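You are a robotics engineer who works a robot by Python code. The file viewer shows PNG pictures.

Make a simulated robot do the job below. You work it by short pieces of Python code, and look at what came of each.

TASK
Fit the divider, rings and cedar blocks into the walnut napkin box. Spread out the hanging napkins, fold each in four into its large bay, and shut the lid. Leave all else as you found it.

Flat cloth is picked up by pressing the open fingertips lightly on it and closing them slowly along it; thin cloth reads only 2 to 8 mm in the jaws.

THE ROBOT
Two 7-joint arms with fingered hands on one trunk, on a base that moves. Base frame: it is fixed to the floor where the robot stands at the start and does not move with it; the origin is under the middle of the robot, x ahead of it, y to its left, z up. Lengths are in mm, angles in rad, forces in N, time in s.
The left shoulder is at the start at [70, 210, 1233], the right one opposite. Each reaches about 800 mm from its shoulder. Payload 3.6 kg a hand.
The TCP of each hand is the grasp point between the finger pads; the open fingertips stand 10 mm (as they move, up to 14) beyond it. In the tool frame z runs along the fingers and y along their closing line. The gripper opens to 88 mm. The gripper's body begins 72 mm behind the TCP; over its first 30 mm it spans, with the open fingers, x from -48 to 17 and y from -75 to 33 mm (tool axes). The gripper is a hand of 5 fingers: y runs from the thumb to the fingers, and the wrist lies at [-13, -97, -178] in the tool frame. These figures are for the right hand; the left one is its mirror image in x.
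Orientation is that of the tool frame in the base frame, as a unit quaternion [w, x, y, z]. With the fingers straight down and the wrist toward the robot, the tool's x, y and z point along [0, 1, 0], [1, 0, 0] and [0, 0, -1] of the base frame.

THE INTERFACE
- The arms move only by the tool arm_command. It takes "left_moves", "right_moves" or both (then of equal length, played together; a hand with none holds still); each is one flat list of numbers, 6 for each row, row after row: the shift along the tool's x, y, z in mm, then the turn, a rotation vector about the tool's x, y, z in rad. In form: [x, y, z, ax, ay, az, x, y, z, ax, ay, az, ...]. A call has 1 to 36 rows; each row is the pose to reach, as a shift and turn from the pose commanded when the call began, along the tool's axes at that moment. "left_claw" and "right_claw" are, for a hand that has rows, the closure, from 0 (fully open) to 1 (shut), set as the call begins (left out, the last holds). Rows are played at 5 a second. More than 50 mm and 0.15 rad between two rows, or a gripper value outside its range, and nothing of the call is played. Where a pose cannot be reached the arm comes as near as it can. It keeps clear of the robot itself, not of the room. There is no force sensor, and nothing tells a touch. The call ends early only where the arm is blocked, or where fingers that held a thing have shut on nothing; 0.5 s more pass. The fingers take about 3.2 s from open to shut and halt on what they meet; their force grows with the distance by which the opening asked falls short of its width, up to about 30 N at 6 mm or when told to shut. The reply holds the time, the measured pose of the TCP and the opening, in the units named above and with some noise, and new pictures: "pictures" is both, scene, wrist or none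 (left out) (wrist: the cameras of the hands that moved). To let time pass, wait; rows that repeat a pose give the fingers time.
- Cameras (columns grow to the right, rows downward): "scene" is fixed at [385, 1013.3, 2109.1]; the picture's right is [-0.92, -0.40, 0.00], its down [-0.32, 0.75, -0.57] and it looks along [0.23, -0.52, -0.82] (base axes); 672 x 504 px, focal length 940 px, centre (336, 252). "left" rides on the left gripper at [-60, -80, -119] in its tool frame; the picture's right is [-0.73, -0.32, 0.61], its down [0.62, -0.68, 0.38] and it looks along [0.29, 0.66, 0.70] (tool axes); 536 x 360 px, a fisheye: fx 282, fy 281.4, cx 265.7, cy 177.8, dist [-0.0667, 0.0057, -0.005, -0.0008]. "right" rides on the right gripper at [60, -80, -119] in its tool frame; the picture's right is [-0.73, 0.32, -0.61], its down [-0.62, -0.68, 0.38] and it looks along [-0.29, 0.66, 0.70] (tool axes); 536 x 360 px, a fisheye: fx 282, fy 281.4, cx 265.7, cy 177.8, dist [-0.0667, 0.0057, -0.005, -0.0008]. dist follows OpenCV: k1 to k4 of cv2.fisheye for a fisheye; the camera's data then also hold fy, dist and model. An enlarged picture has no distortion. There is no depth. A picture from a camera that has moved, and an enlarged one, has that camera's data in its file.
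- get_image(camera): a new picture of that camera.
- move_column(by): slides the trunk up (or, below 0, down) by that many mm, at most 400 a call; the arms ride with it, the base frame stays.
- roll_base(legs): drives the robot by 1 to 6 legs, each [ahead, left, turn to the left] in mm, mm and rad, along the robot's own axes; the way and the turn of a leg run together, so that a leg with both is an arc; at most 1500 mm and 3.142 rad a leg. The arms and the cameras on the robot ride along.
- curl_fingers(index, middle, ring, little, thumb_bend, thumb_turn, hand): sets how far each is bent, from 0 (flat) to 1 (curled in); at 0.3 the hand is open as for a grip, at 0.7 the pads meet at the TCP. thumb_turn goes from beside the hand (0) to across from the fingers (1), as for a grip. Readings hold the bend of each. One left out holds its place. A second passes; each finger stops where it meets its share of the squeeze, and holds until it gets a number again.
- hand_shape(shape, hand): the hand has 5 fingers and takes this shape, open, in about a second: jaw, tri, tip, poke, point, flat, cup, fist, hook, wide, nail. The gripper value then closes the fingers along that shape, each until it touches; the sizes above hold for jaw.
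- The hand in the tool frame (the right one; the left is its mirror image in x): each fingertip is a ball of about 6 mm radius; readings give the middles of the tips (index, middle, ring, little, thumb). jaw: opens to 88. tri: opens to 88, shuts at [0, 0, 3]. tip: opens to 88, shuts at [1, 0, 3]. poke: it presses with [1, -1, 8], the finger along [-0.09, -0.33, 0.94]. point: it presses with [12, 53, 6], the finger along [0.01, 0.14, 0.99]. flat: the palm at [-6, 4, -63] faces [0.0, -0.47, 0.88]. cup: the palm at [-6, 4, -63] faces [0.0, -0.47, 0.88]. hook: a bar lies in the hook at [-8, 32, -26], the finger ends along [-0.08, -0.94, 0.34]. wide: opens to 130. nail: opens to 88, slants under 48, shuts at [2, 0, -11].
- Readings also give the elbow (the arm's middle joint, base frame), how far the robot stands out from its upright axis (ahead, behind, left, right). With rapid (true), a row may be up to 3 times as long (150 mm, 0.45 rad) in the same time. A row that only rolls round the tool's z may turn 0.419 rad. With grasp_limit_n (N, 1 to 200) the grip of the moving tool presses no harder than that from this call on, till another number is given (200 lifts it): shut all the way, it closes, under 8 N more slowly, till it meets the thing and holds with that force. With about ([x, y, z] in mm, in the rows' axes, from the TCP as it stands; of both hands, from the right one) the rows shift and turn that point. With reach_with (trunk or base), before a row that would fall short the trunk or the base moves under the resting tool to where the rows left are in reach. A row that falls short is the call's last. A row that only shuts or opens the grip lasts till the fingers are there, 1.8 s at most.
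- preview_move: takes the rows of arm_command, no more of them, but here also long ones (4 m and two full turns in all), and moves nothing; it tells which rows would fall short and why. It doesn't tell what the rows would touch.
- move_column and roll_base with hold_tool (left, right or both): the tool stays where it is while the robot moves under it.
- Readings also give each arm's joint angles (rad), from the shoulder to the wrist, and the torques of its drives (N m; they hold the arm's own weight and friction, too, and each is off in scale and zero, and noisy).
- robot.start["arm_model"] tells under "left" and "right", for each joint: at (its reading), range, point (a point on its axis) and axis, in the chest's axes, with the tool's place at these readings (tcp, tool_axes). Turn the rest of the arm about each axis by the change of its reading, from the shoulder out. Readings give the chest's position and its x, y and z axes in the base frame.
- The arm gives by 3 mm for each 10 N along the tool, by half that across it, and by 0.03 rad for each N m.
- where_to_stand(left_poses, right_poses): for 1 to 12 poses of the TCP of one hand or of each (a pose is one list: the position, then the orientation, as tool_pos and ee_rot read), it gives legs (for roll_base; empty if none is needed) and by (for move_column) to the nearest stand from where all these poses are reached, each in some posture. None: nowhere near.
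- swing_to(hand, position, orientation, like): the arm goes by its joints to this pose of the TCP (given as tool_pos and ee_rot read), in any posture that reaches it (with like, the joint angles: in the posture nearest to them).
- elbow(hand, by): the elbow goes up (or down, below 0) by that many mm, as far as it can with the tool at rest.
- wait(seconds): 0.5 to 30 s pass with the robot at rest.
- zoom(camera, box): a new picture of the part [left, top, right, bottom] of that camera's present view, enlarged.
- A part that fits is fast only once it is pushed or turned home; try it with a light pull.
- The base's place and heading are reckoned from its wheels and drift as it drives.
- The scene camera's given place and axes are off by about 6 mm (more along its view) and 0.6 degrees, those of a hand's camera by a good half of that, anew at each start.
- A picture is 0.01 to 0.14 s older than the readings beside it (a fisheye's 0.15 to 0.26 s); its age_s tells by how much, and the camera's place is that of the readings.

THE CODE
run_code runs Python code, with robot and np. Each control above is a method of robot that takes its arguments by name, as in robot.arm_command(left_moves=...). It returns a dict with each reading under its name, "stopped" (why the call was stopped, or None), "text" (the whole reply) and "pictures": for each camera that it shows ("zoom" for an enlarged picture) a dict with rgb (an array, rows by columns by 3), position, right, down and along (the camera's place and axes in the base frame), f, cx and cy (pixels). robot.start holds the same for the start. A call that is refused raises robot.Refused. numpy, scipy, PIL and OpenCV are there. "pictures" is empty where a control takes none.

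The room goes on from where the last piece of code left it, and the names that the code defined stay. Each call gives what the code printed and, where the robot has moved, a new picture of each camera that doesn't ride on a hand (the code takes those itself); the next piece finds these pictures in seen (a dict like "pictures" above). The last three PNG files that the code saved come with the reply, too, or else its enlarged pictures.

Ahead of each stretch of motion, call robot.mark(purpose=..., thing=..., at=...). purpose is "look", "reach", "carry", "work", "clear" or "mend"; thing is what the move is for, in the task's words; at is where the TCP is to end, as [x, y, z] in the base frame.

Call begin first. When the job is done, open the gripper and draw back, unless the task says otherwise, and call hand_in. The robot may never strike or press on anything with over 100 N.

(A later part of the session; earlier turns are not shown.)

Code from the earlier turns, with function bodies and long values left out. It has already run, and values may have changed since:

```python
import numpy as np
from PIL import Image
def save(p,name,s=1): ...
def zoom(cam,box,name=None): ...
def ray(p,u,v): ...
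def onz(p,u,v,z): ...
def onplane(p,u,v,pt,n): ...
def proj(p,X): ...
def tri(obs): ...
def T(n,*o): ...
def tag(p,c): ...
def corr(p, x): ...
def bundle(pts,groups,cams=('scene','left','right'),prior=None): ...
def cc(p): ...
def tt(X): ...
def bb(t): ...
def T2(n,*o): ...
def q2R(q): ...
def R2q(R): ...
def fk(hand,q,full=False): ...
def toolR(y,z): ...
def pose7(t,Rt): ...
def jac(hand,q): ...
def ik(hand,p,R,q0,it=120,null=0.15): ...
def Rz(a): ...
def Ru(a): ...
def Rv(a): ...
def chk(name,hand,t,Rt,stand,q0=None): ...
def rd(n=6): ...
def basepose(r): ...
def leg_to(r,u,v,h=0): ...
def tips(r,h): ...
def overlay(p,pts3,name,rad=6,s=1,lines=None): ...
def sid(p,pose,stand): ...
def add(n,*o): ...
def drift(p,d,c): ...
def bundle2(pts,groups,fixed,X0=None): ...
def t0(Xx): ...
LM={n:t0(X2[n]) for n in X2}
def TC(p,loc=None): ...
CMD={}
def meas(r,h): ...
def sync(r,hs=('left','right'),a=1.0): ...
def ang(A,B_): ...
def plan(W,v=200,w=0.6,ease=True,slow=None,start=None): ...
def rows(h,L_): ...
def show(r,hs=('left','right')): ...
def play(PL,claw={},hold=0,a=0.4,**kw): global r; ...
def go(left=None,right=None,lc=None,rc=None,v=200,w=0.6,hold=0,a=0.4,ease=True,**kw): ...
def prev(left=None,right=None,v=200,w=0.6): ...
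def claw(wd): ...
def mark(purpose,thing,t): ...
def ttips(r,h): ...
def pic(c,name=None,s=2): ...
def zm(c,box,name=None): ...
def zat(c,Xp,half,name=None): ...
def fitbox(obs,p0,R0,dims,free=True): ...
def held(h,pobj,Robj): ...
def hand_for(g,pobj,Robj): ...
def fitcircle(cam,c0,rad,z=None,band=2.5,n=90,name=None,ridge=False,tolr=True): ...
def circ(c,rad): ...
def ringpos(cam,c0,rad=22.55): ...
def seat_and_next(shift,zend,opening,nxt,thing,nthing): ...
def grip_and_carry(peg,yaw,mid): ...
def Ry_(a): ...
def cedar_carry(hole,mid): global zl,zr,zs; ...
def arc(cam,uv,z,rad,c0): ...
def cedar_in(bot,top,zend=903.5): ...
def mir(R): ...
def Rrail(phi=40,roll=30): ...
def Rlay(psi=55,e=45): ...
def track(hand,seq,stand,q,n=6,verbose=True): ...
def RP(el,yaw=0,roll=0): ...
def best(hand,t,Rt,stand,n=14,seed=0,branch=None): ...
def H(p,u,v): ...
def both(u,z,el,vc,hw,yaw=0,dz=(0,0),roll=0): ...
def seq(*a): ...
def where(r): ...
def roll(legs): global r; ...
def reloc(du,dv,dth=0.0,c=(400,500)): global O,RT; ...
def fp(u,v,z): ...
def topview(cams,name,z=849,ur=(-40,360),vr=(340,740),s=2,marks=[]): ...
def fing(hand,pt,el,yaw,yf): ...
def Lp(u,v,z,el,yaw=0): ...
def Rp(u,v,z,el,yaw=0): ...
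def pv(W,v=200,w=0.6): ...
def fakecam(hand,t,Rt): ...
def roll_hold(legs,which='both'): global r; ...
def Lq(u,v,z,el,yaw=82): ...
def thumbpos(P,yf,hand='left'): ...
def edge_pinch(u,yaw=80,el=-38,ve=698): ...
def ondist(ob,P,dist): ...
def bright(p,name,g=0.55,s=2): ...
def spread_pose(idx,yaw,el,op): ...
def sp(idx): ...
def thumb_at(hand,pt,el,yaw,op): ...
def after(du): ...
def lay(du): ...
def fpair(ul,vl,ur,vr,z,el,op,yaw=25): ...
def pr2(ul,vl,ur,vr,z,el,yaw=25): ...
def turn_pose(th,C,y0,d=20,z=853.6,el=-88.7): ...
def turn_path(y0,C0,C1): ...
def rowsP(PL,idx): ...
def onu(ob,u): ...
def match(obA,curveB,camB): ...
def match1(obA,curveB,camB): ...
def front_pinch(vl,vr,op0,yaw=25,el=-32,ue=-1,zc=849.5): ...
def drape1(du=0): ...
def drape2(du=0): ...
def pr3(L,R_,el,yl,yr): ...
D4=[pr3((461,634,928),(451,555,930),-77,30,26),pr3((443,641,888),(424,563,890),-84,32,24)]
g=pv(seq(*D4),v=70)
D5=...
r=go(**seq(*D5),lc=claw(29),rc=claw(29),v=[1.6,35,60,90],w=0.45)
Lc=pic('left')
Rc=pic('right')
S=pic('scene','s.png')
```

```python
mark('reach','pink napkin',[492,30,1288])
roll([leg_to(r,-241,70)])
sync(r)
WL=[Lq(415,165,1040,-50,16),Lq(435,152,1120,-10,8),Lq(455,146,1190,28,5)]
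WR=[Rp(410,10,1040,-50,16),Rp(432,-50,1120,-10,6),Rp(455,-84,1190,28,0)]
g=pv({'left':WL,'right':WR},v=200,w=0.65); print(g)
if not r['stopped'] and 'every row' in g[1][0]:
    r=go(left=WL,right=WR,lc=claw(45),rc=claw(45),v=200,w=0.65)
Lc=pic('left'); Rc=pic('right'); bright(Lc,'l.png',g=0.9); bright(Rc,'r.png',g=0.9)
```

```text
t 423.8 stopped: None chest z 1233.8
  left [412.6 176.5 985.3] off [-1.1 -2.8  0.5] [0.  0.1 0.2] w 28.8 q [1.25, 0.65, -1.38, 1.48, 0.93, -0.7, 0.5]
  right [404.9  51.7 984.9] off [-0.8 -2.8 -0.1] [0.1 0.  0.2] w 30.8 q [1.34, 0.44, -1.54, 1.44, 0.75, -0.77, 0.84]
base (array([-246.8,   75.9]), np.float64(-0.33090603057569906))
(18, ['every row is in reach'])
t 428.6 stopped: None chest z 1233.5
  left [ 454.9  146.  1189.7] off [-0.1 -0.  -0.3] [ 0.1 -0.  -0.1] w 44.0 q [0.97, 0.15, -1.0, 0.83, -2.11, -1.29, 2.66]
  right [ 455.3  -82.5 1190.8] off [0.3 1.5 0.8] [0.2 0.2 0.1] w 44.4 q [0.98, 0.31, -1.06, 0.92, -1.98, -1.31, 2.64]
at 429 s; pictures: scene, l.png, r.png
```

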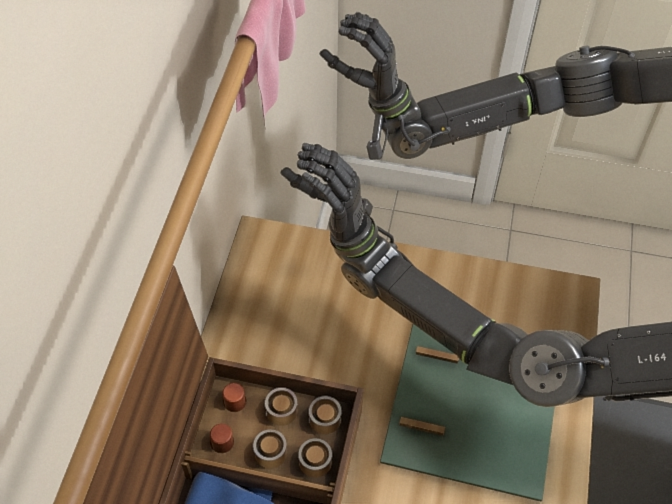

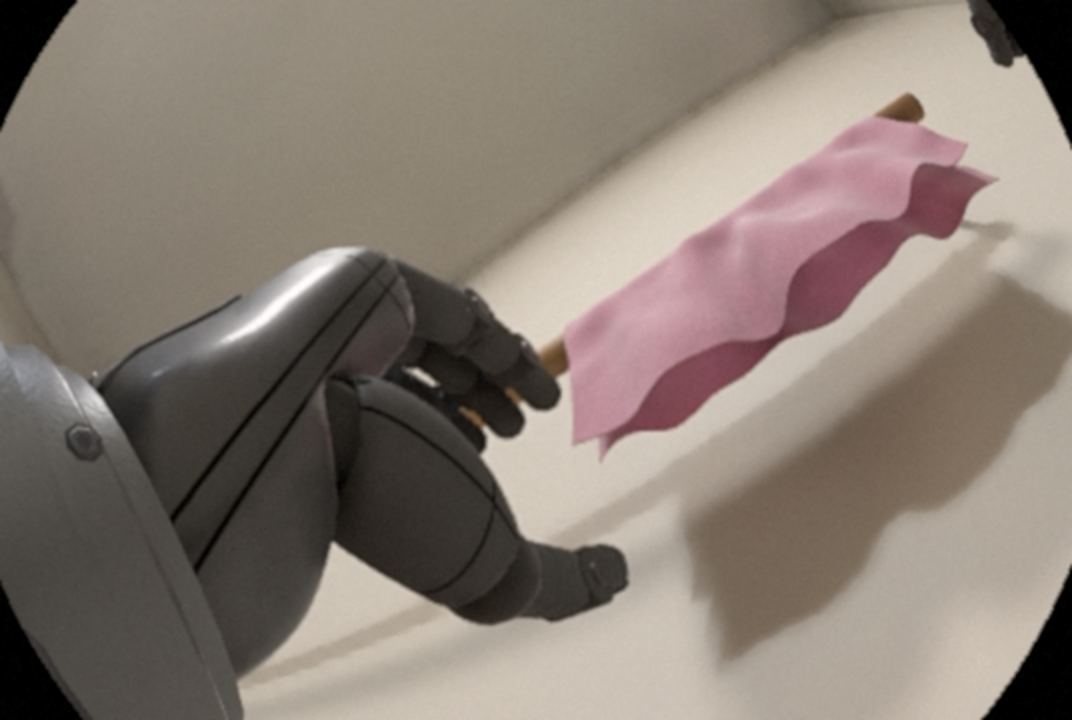

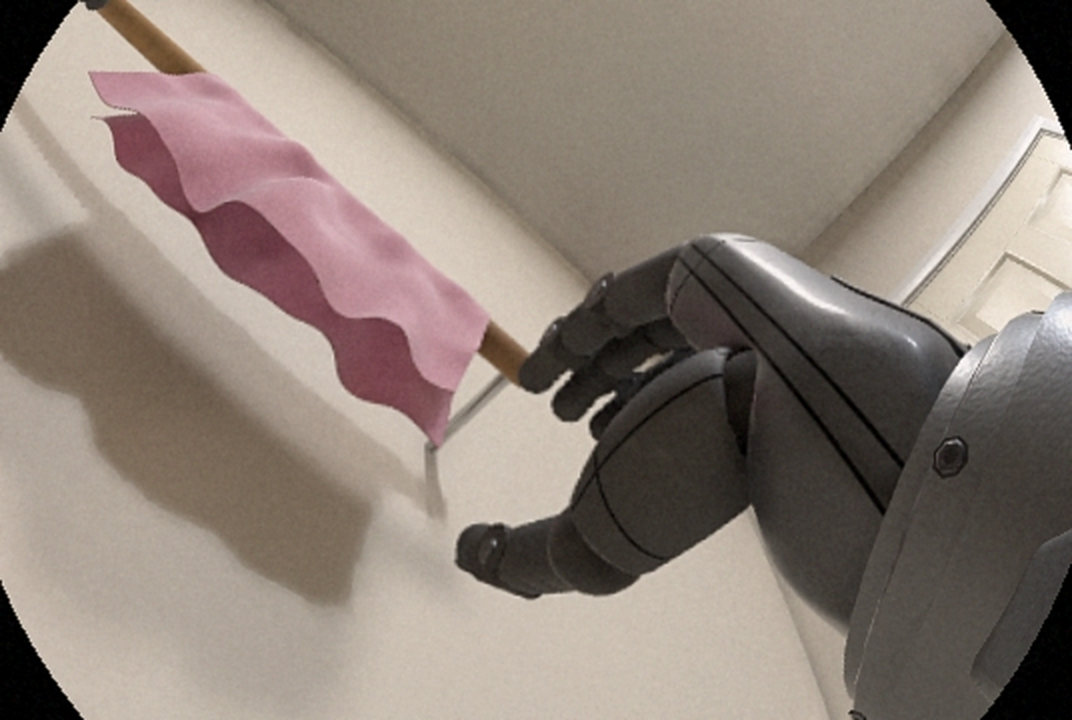

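```python
ZLl=zm('left',[275,165,355,245]); ZLr=zm('left',[440,55,510,125])
ZRl=zm('right',[35,25,105,95]); ZRr=zm('right',[160,150,240,230])
Image.fromarray(np.vstack([np.hstack([ZLl['rgb'],ZLr['rgb']]),np.hstack([ZRl['rgb'],ZRr['rgb']])]).astype(np.uint8)).save('m.png')
print('FL',tri([H(Lc,573,443),H(Rc,88,72)]),'FR',tri([H(Lc,967,143),H(Rc,455,391)]))
print('BL',tri([H(Lc,601,461),H(Rc,92,118)]),'BR',tri([H(Lc,999,180),H(Rc,441,447)]))
SZ=zm('scene',[215,60,315,135],'s.png')
```

```text
FL (array([ 488.8,  159.7, 1255.6]), [1.2, 1.2]) FR (array([ 494. ,  -77.3, 1273.6]), [0.2, 0.2])
BL (array([ 522.4,  165.6, 1285.9]), [0.8, 0.8]) BR (array([ 520.7,  -90.9, 1271.7]), [0.5, 0.5])
at 429 s; pictures: m.png, s.png
```

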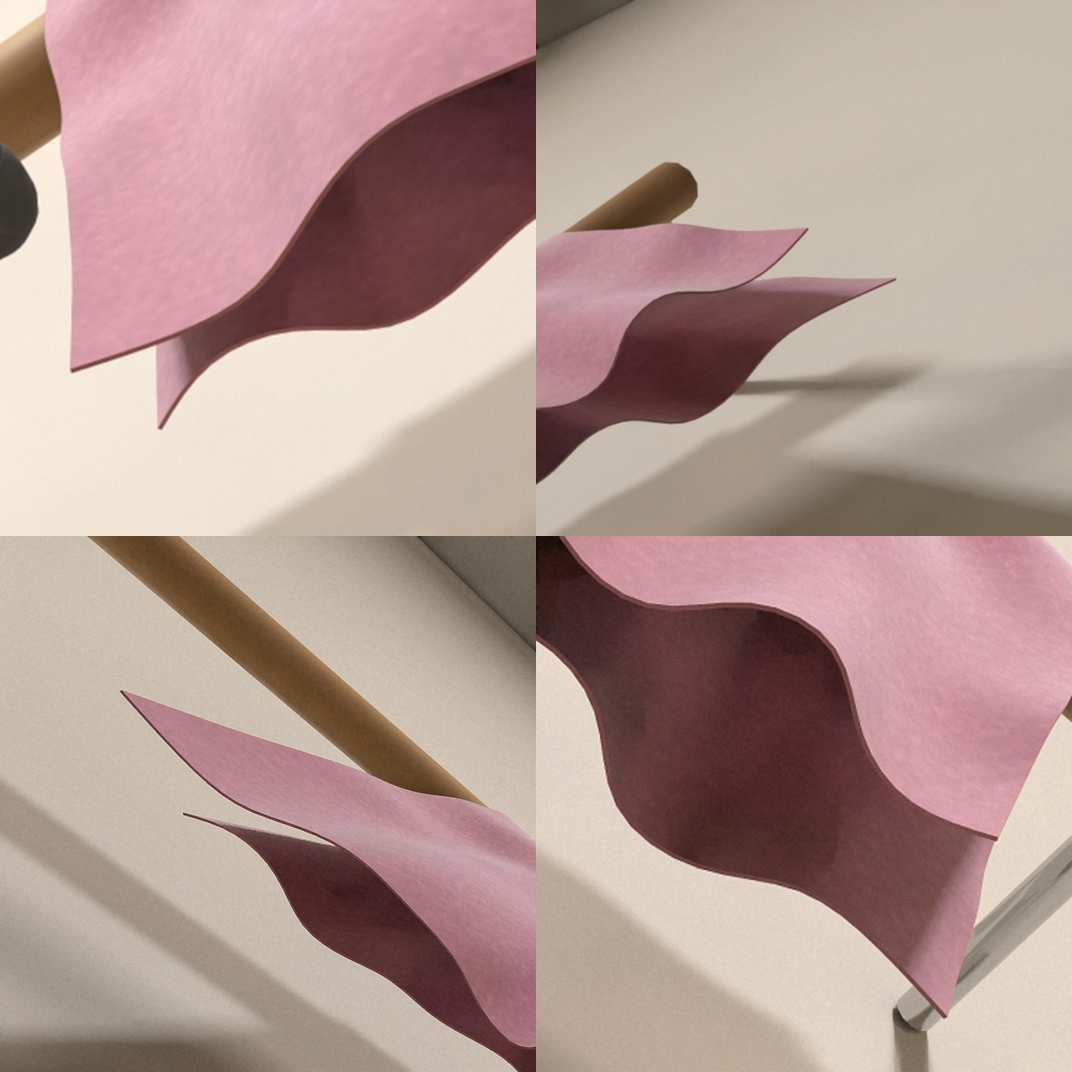

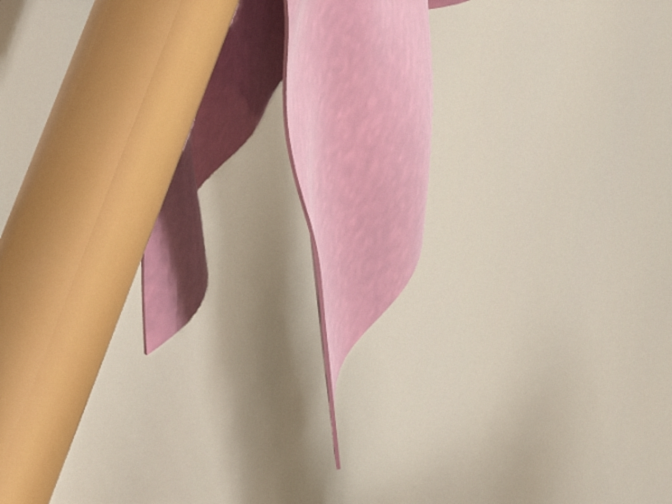

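```python
FL=tri([(ZLl,71,371),(ZRl,121,155)]); BL=tri([(ZLl,160,429),(ZRl,183,278)]); FR=tri([(ZLr,272,229),(ZRr,461,302)]); BR=tri([(ZLr,360,279),(ZRr,411,481)])
print(FL,BL,FR,BR,sep='\n')
cur={}
for nm,cam,z,pts in [('Lf',ZLl,FL[0][2],[(71,371),(130,352),(190,328),(240,300),(280,258),(320,200),(370,142),(440,98),(530,60)]),('Lb',ZLl,BL[0][2],[(160,429),(190,383),(230,348),(280,330),(350,328),(410,319),(470,272),(530,222)]),
  ('Rf',ZRr,FR[0][2],[(461,302),(400,282),(355,248),(325,195),(305,125),(260,80),(190,69),(110,68)]),('Rb',ZRr,BR[0][2],[(411,481),(360,425),(305,375),(250,348),(180,336),(115,308),(78,260),(60,170)])]:
    cur[nm]=[onz(cam,*p,z) for p in pts]; print(nm,[tuple(np.round(a[:2]).astype(int).tolist()) for a in cur[nm]])
overlay(ZRl,[],'a.png',lines=[cur['Lf'],cur['Lb']],s=1.5); overlay(ZLr,[],'b.png',lines=[cur['Rf'],cur['Rb']],s=1.5)
```

```text
(array([ 489.3,  160.7, 1255.9]), [0.7, 0.7])
(array([ 521.9,  166. , 1283.6]), [0.9, 0.9])
(array([ 495.3,  -78.6, 1275.1]), [0.1, 0.1])
(array([ 521.4,  -91.9, 1272. ]), [0.2, 0.2])
Lf [(488, 160), (491, 153), (493, 145), (493, 138), (491, 131), (487, 122), (484, 113), (485, 104), (487, 93)]
Lb [(521, 166), (517, 158), (515, 150), (517, 142), (523, 134), (527, 127), (526, 116), (524, 105)]
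Rf [(495, -79), (499, -70), (499, -62), (496, -54), (489, -46), (488, -37), (494, -30), (501, -22)]
Rb [(522, -92), (519, -80), (518, -70), (520, -61), (525, -53), (528, -44), (525, -36), (516, -26)]
at 429 s; pictures: a.png, b.png
```

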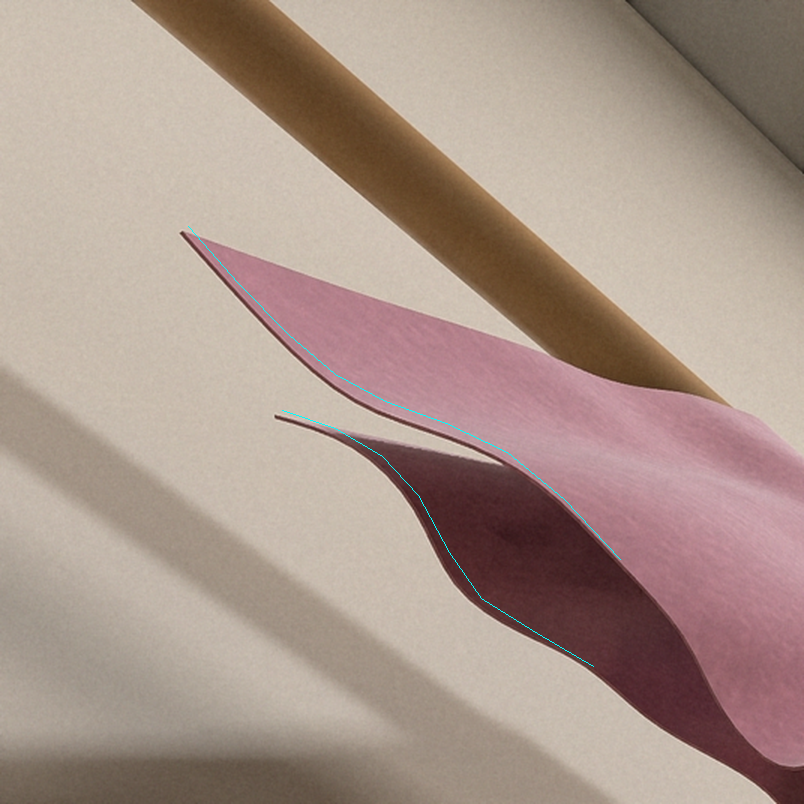

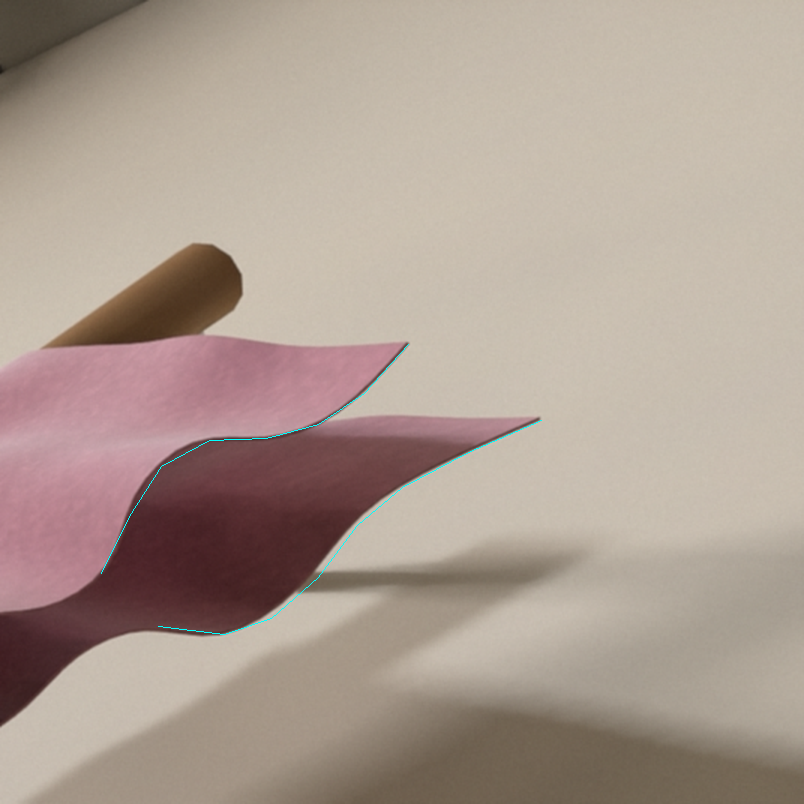

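```python
GL=thumb_at('left',[508.5,142,1257],30,5,44); GR=thumb_at('right',[511.5,-58.5,1275],31,0,44)
WL=[(GL[0]+[-24,2,-45],mir(RP(28.5,5))),(GL[0]+[-4,0,-17],GL[1]),GL]; WR=[(GR[0]+[-26,-8,-50],RP(29,0)),(GR[0]+[-4,0,-17],GR[1]),GR]
g=pv({'left':WL,'right':WR},v=80); print(GL[0],GR[0],g)
if 'every row' in g[1][0]:
    r=go(left=WL,right=WR,v=[80,60,40])
    ZLl=zat('left',GL[0]+[5,0,0],55); ZRr=zat('right',GR[0]+[5,0,0],55)
    Image.fromarray(np.hstack([ZLl['rgb'],ZRr['rgb']]).astype(np.uint8)).save('m.png')
    print(ttips(r,'left')[[0,1,4]],ttips(r,'right')[[0,1,4]])
```

```text
[ 492.3  143.4 1281.1] [ 494.8  -58.5 1298.8] (11, ['every row is in reach'])
t 432.2 stopped: None chest z 1233.3
  left [ 491.9  144.  1281.4] off [-0.4  0.6  0.3] [ 0.  -0.   0.1] w 44.0 q [1.18, 0.07, -0.99, 0.65, -2.08, -1.21, 2.73]
  right [ 494.1  -58.1 1298.8] off [-0.8  0.4 -0. ] [-0.1 -0.3  0.1] w 44.4 q [1.2, 0.16, -0.99, 0.7, -2.04, -1.2, 2.7]
[[ 480.2  139.5 1307.5]
 [ 481.2  154.1 1306.7]
 [ 508.5  141.9 1257.5]] [[ 481.7  -53.3 1325.6]
 [ 481.6  -68.8 1324.6]
 [ 510.9  -58.3 1274.7]]
at 432 s; pictures: scene, m.png
```

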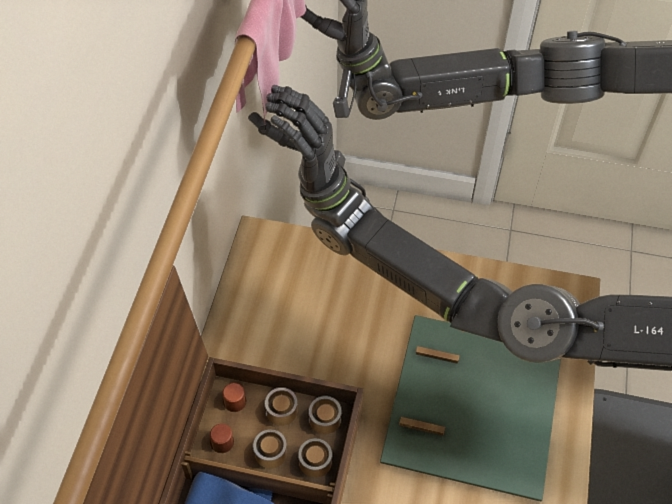

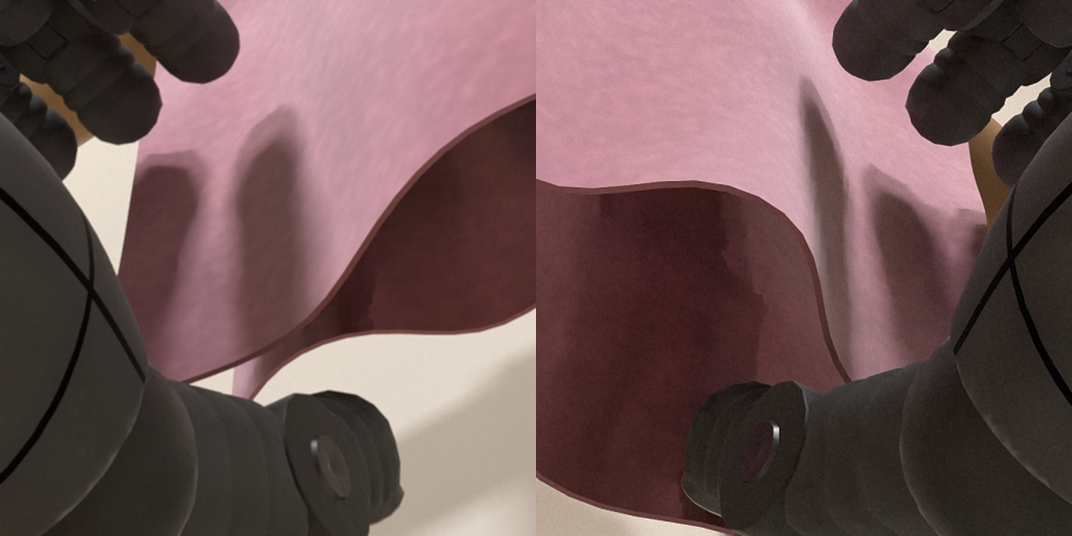

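```python
pl=(CMD['left'][0]+[0,0,2],CMD['left'][1]); pr=(CMD['right'][0]+[0,0,1],CMD['right'][1])
r=play({'left':[pl]*9,'right':[pr]*9},{'left':1.0,'right':1.0},grasp_limit_n=10)
print(r['left_fingertips'],r['right_fingertips'])
ZLl=zat('left',GL[0]+[5,0,0],60); ZRr=zat('right',GR[0]+[5,0,0],60)
Image.fromarray(np.hstack([ZLl['rgb'],ZRr['rgb']]).astype(np.uint8)).save('m.png')
SZ=zm('scene',[215,40,335,130],'s.png')
```

```text
t 434.5 stopped: None chest z 1233.3
  left [ 491.7  143.7 1283.9] off [-0.5  0.1  0.7] [-0.  0.  0.] w 0.0 q [1.18, 0.07, -0.98, 0.66, -2.08, -1.2, 2.72]
  right [ 494.5  -57.6 1299.7] off [-0.   0.7 -0.1] [-0.  -0.2  0. ] w 0.0 q [1.2, 0.16, -0.99, 0.69, -2.04, -1.2, 2.7]
[[-5.7, 3.2, 4.1], [9.1, 0.4, 4.1], [23.4, -1.8, -0.2], [35.8, -0.4, -9.5], [0.1, -6.4, 4.3]] [[6.2, 2.0, 3.9], [-10.0, -1.0, 2.9], [-23.2, -1.4, 1.0], [-36.3, 0.0, -9.9], [-0.1, -8.2, 4.2]]
at 435 s; pictures: scene, m.png, s.png
```

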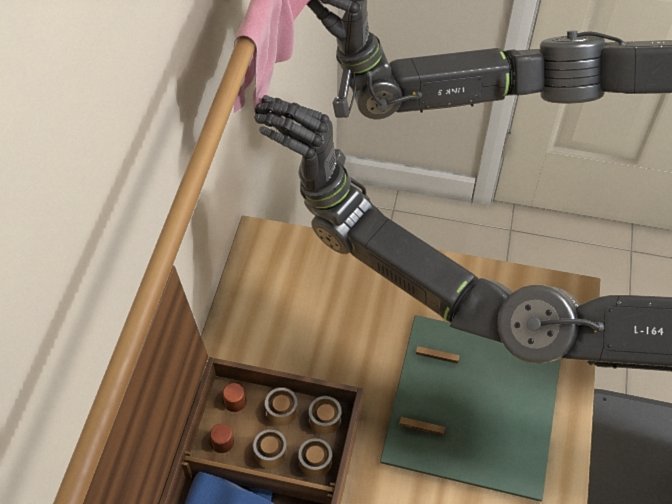

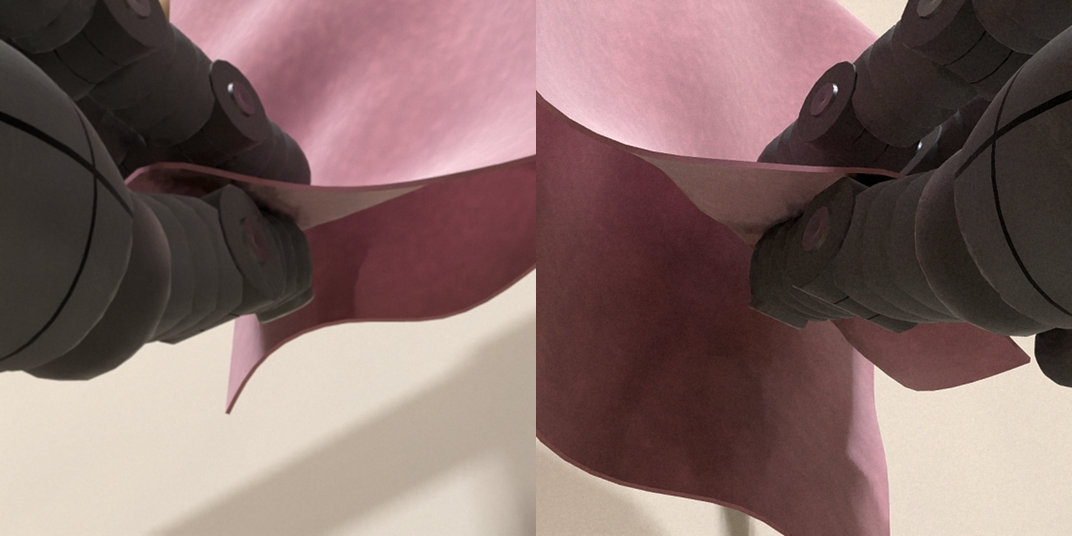

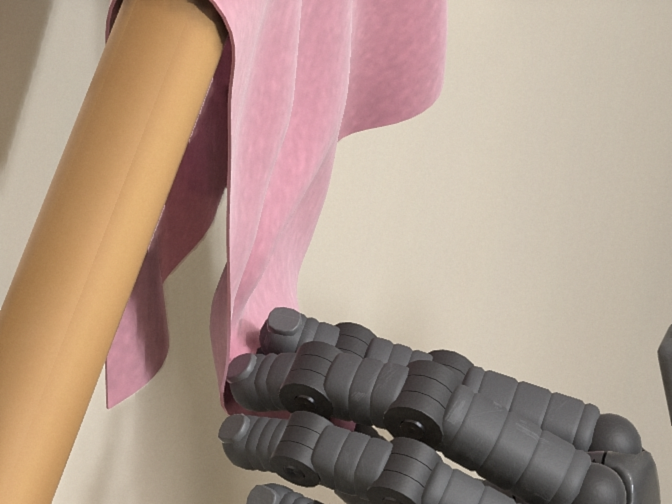

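```python
A1=[(Lq(455,146,1303,21,5),Rp(457,-60,1313,21,2)),both(372,1330,2,50,109,7)]
mark('carry','pink napkin',[308,545,1135])
r=go(**seq(*A1),v=120,w=0.5)
if not r['stopped']:
    b,hd=where(r); l1=leg_to(r,-330,b[1]+8,0); 
    roll([l1,[0,549-b[1]-8,0]])
    sync(r)
    Lc=pic('left','l.png'); Rc=pic('right','r.png')
```

```text
t 438.3 stopped: None chest z 1234.5
  left [ 372.2  159.6 1329.9] off [ 0.2  0.6 -0.1] [-0.1 -0.3 -0.2] w 0.0 q [0.8, 0.36, -0.61, 1.95, -0.87, -0.65, 1.24]
  right [ 372.1  -58.2 1331.2] off [0.1 0.8 1.2] [-0.2  0.1 -0.2] w 0.0 q [0.86, 0.55, -0.68, 1.97, -0.83, -0.69, 1.4]
t 441.9 stopped: None chest z 1234.5
  left [ 293.1  636.9 1329.9] off [ 3.5  3.2 -0.1] [0.  0.1 0.2] w 0.0 q [0.81, 0.36, -0.61, 1.95, -0.86, -0.66, 1.23]
  right [ 294.5  419.  1330.7] off [4.5 3.2 0.2] [-0.1  0.1  0.2] w 0.0 q [0.86, 0.55, -0.67, 1.97, -0.83, -0.69, 1.4]
base (array([-329.1,  549.1]), np.float64(-0.21631447154953432))
at 443 s; pictures: scene, l.png, r.png
```

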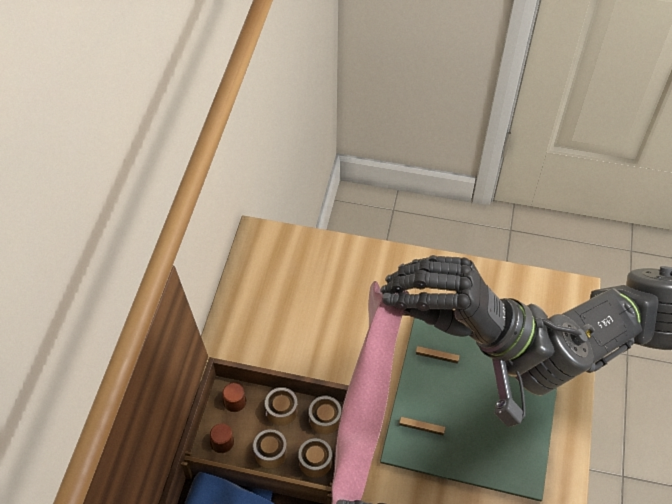

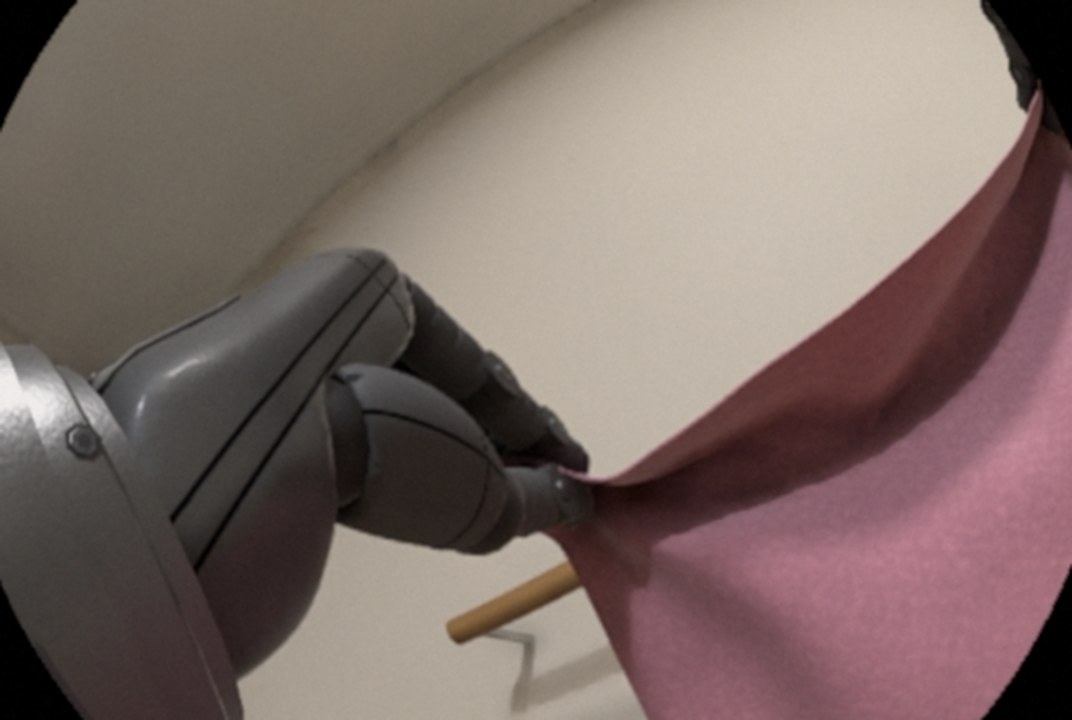

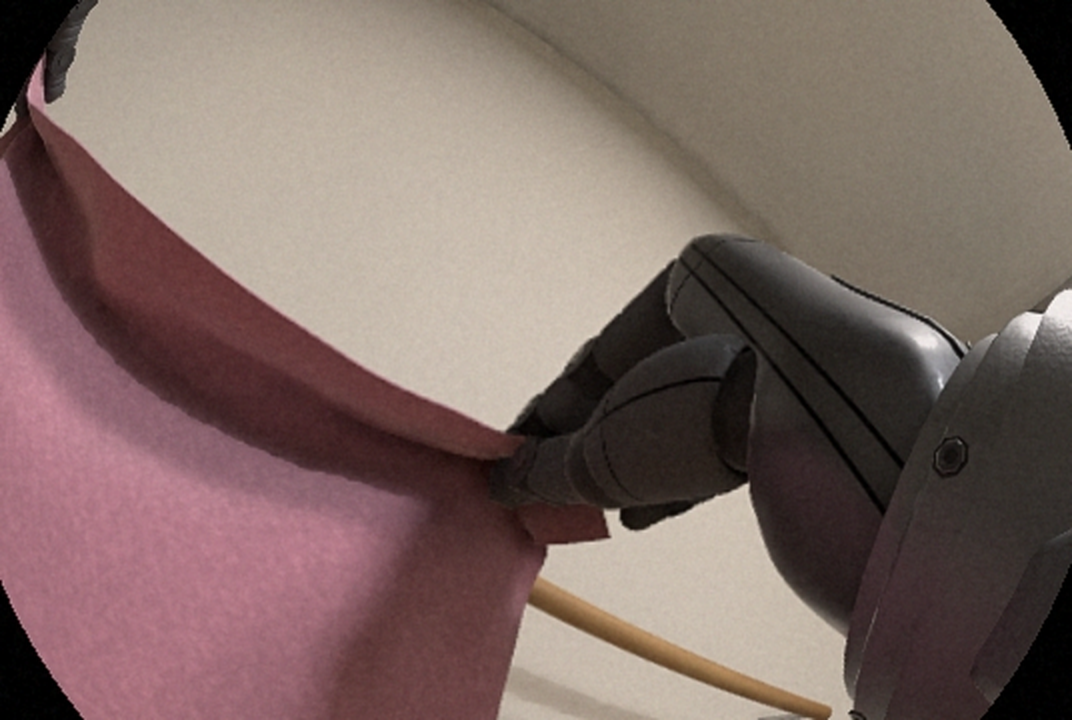

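```python
VC=548; hw=111
r=go(**seq(both(285,1250,-26,538,110,10),both(295,1148,-54,VC,hw,12)),v=130,w=0.5)
Lc=pic('left','l.png'); Rc=pic('right','r.png'); S=pic('scene')
for nm,cam in (('L',Lc),('R',Rc)): print(nm,[ (k,np.round(2*proj(cam,LM[k])[0]).tolist()) for k in ('lidR','lidL','boxFR','boxNL','boxNR')])
```

```text
t 447.1 stopped: None chest z 1234.0
  left [ 294.6  660.7 1148.1] off [-0.4  1.7  0.1] [-0.2 -0.   0.1] w 0.0 q [0.95, 0.64, -0.78, 1.99, 0.31, -1.16, 0.81]
  right [ 295.   438.4 1148.6] off [-0.   1.4  0.6] [-0.  -0.  -0.2] w 0.0 q [1.07, 0.7, -0.94, 1.99, 0.33, -1.13, 0.93]
L [('lidR', [812.0, 72.0]), ('lidL', [495.0, 356.0]), ('boxFR', [948.0, 263.0]), ('boxNL', [779.0, 726.0]), ('boxNR', [1112.0, 287.0])]
R [('lidR', [661.0, 436.0]), ('lidL', [327.0, 122.0]), ('boxFR', [474.0, 609.0]), ('boxNL', [-3.0, 372.0]), ('boxNR', [428.0, 801.0])]
at 447 s; pictures: scene, l.png, r.png
```

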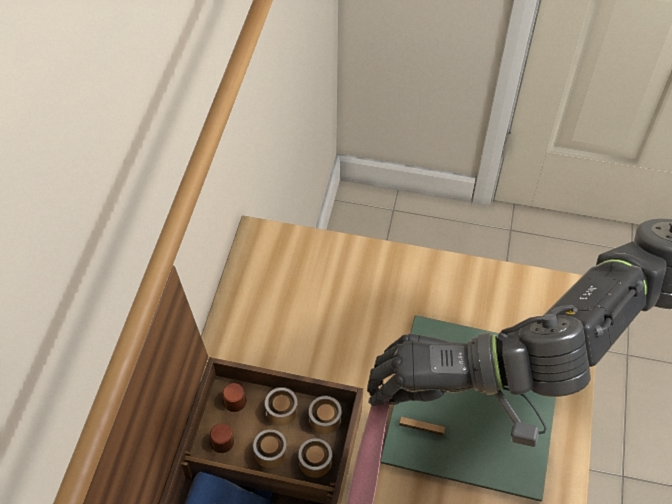

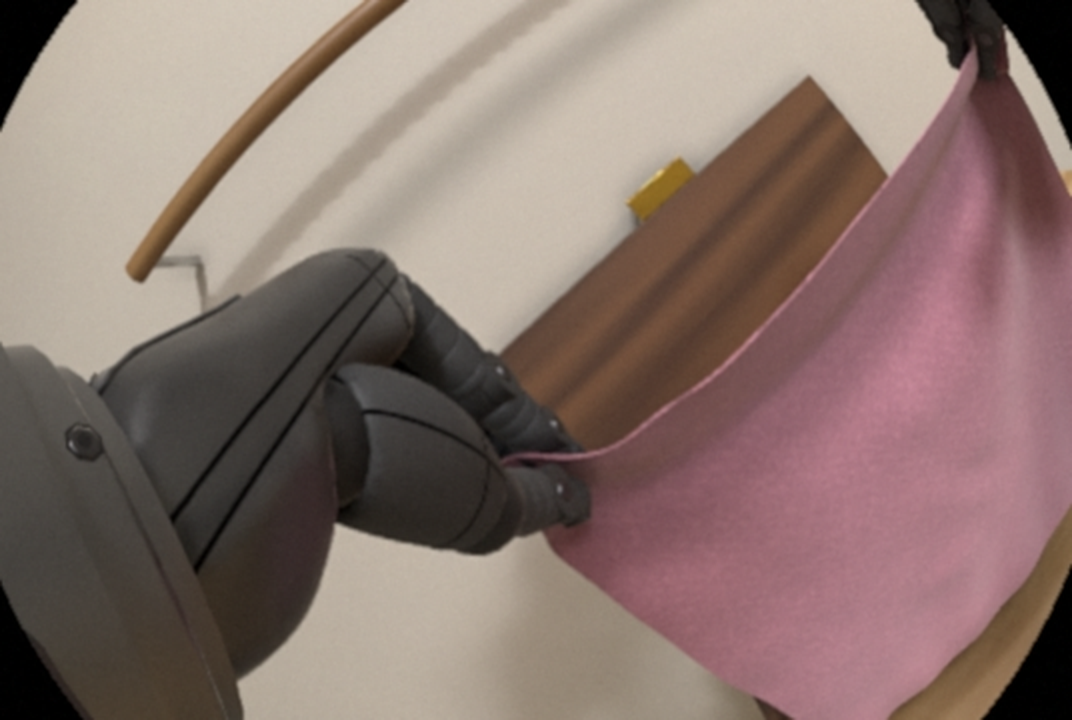

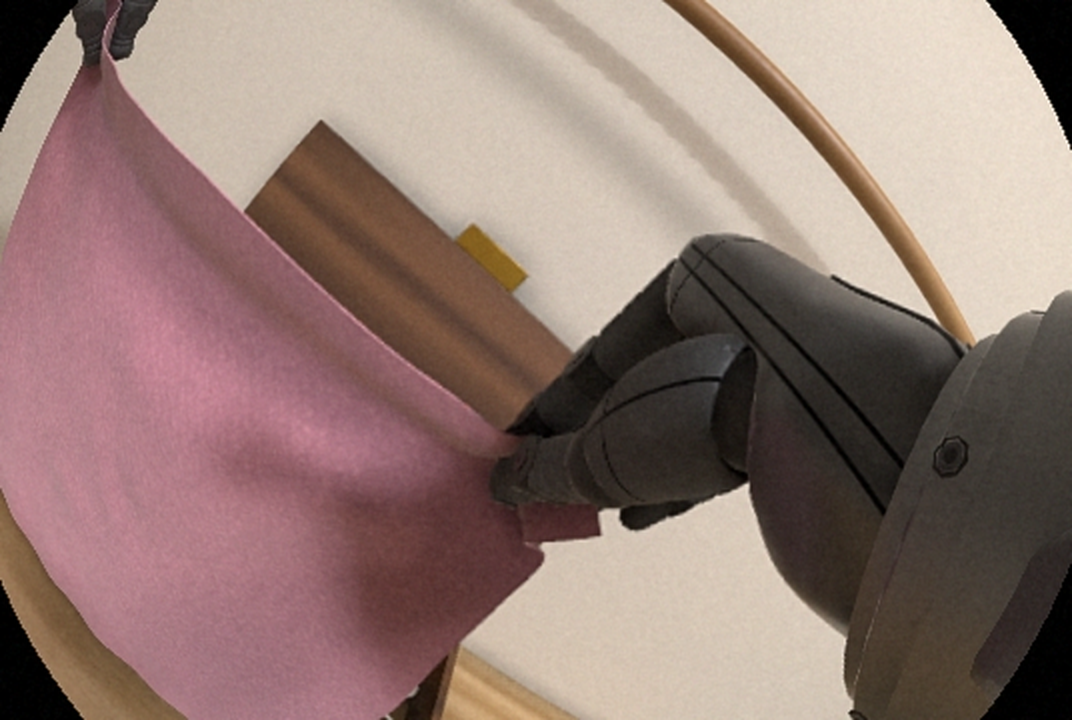

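```python
sync(r)
for nm,ob in [('lid R top',H(Lc,810,76)),('lid L top',H(Rc,321,120))]: print(nm,onplane(*ob,[583,0,0],[1,0,0]))
print('tab L',tri([H(Lc,626,204),H(Rc,474,223)]),'tab R',tri([H(Lc,681,157),H(Rc,528,275)]))
print('table far edge',onz(*H(Rc,462,650),847),onz(*H(Rc,575,719),847))
for p in [(20,535),(60,600),(110,660),(180,715)]: print('hem R-cam',onplane(*H(Rc,*p),[303,0,0],[1,0,0]))
for p in [(1060,520),(1000,605),(950,660),(895,715)]: print('hem L-cam',onplane(*H(Lc,*p),[303,0,0],[1,0,0]))
SZ=zm('scene',[310,380,430,470],'s.png')
tp=ttips(r,'right'); print(np.round(proj(SZ,tp)))
```

```text
lid R top [ 583.   312.5 1142.8]
lid L top [ 583.   696.2 1142.5]
tab L (array([ 588.7,  534.2, 1163.5]), [0.3, 0.3]) tab R (array([ 580.5,  474.9, 1163.3]), [0.3, 0.3])
table far edge [587.  268.2 847. ] [591.4 101.8 847. ]
hem R-cam [303.  600.9 874.4]
hem R-cam [303.  555.6 863.8]
hem R-cam [303.  508.4 861.1]
hem R-cam [303.  455.6 876.8]
hem L-cam [303.  480.8 882.3]
hem L-cam [303.  547.3 883.1]
hem L-cam [303.  591.2 885.5]
hem L-cam [303.  635.  882.2]
[[371. 130.]
 [377.  83.]
 [393.  20.]
 [420. -60.]
 [404. 127.]]
at 447 s; pictures: s.png
```

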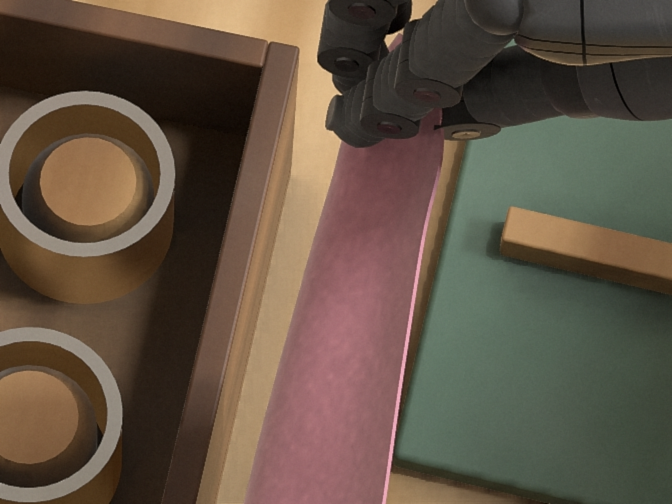

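```python
reloc(0,5.5)
A=zm('left',[420,220,536,360]); B=zm('right',[0,230,120,360]); bright(A,'a.png',g=0.8,s=1); bright(B,'b.png',g=0.8,s=1)
Lc=pic('left'); Rc=pic('right')
def hem(cam,cols):
    im=np.asarray(cam['rgb']).astype(float); m=(im[...,2]>im[...,1]*1.0)&(im[...,0]>60); out=[]
    for c in cols:
        ys=np.where(m[:,c])[0]; out.append((c,ys.max()+0.5))
    return out
for u in (295,303,311):
    print(u,'R',[np.round(onplane(Rc,*p,[u,0,0],[1,0,0])[1:]).tolist() for p in hem(Rc,[14,25,40,55,70,85])])
    print(u,'L',[np.round(onplane(Lc,*p,[u,0,0],[1,0,0])[1:]).tolist() for p in hem(Lc,[455,470,485,500,515,525])])
```

```text
295 R [[581.0, 901.0], [558.0, 899.0], [530.0, 897.0], [504.0, 895.0], [482.0, 900.0], [460.0, 900.0]]
295 L [[617.0, 908.0], [595.0, 907.0], [572.0, 902.0], [546.0, 903.0], [518.0, 896.0], [495.0, 905.0]]
303 R [[587.0, 885.0], [563.0, 882.0], [533.0, 880.0], [506.0, 878.0], [483.0, 884.0], [460.0, 884.0]]
303 L [[616.0, 891.0], [593.0, 890.0], [569.0, 885.0], [542.0, 885.0], [511.0, 879.0], [488.0, 888.0]]
311 R [[594.0, 869.0], [568.0, 866.0], [537.0, 864.0], [508.0, 861.0], [484.0, 867.0], [459.0, 867.0]]
311 L [[616.0, 874.0], [591.0, 873.0], [566.0, 868.0], [537.0, 868.0], [505.0, 861.0], [480.0, 871.0]]
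at 447 s; pictures: a.png, b.png
```

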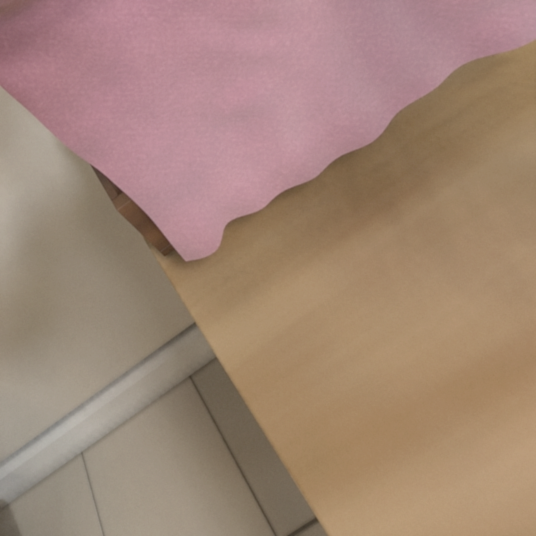

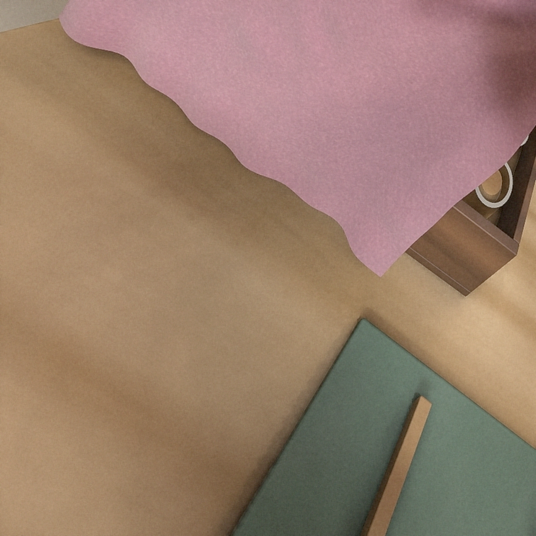

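```python
A2=zm('left',[490,120,536,200]); bright(A2,'a.png',g=0.8,s=1)
print('left corner',tri([(A,185,260),(B,60,20)]))
print('right corner',[onz(B,382,277,z) for z in (875,885,895)])
```

```text
left corner (array([305.4, 671.6, 878.3]), [1.0, 1.0])
right corner [array([297.1, 389. , 875. ]), array([292.5, 391.4, 885. ]), array([288. , 393.7, 895. ])]
at 447 s; pictures: a.png
```

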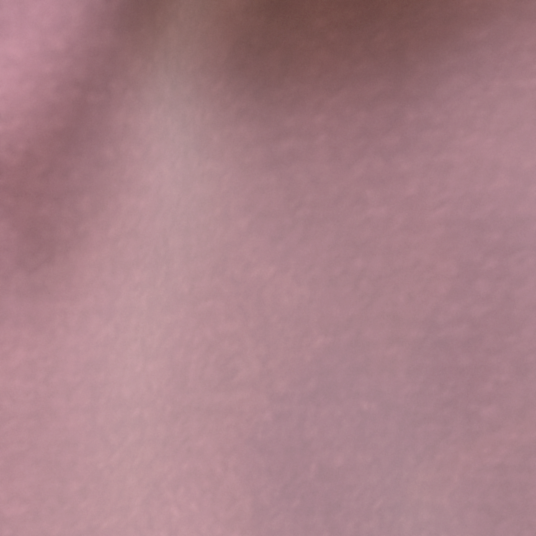

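```python
VC=555; hw=112
mark('work','pink napkin',[33,VC,863])
Wn=[both(303,1133,-54,VC-1,hw,12),both(299,1115,-55,VC,hw,12),both(258,1097,-57,VC,hw,13),both(162,988,-68,VC,hw,20),both(52,872,-80,VC,hw,25),both(36,863,-80,VC,hw,25)]
r=go(**seq(*Wn),v=[60,50,70,130,120,50],w=0.5)
Lc=pic('left','l.png'); Rc=pic('right','r.png')
topview([Lc,Rc],'tv.png',z=848,ur=(-30,340),vr=(360,730),s=1.6)
```

```text
t 452.2 stopped: None chest z 1234.5
  left [ 35.5 667.7 863.6] off [-0.5  0.7  0.6] [ 0.1 -0.1 -0.1] w 0.0 q [0.21, 0.98, -1.01, 2.37, 0.01, -0.98, 0.95]
  right [ 36.1 442.1 863.2] off [ 0.1 -0.9  0.2] [-0.  -0.   0.3] w 0.0 q [0.42, 0.94, -1.25, 2.35, -0.03, -1.06, 1.06]
at 452 s; pictures: scene, l.png, r.png, tv.png
```

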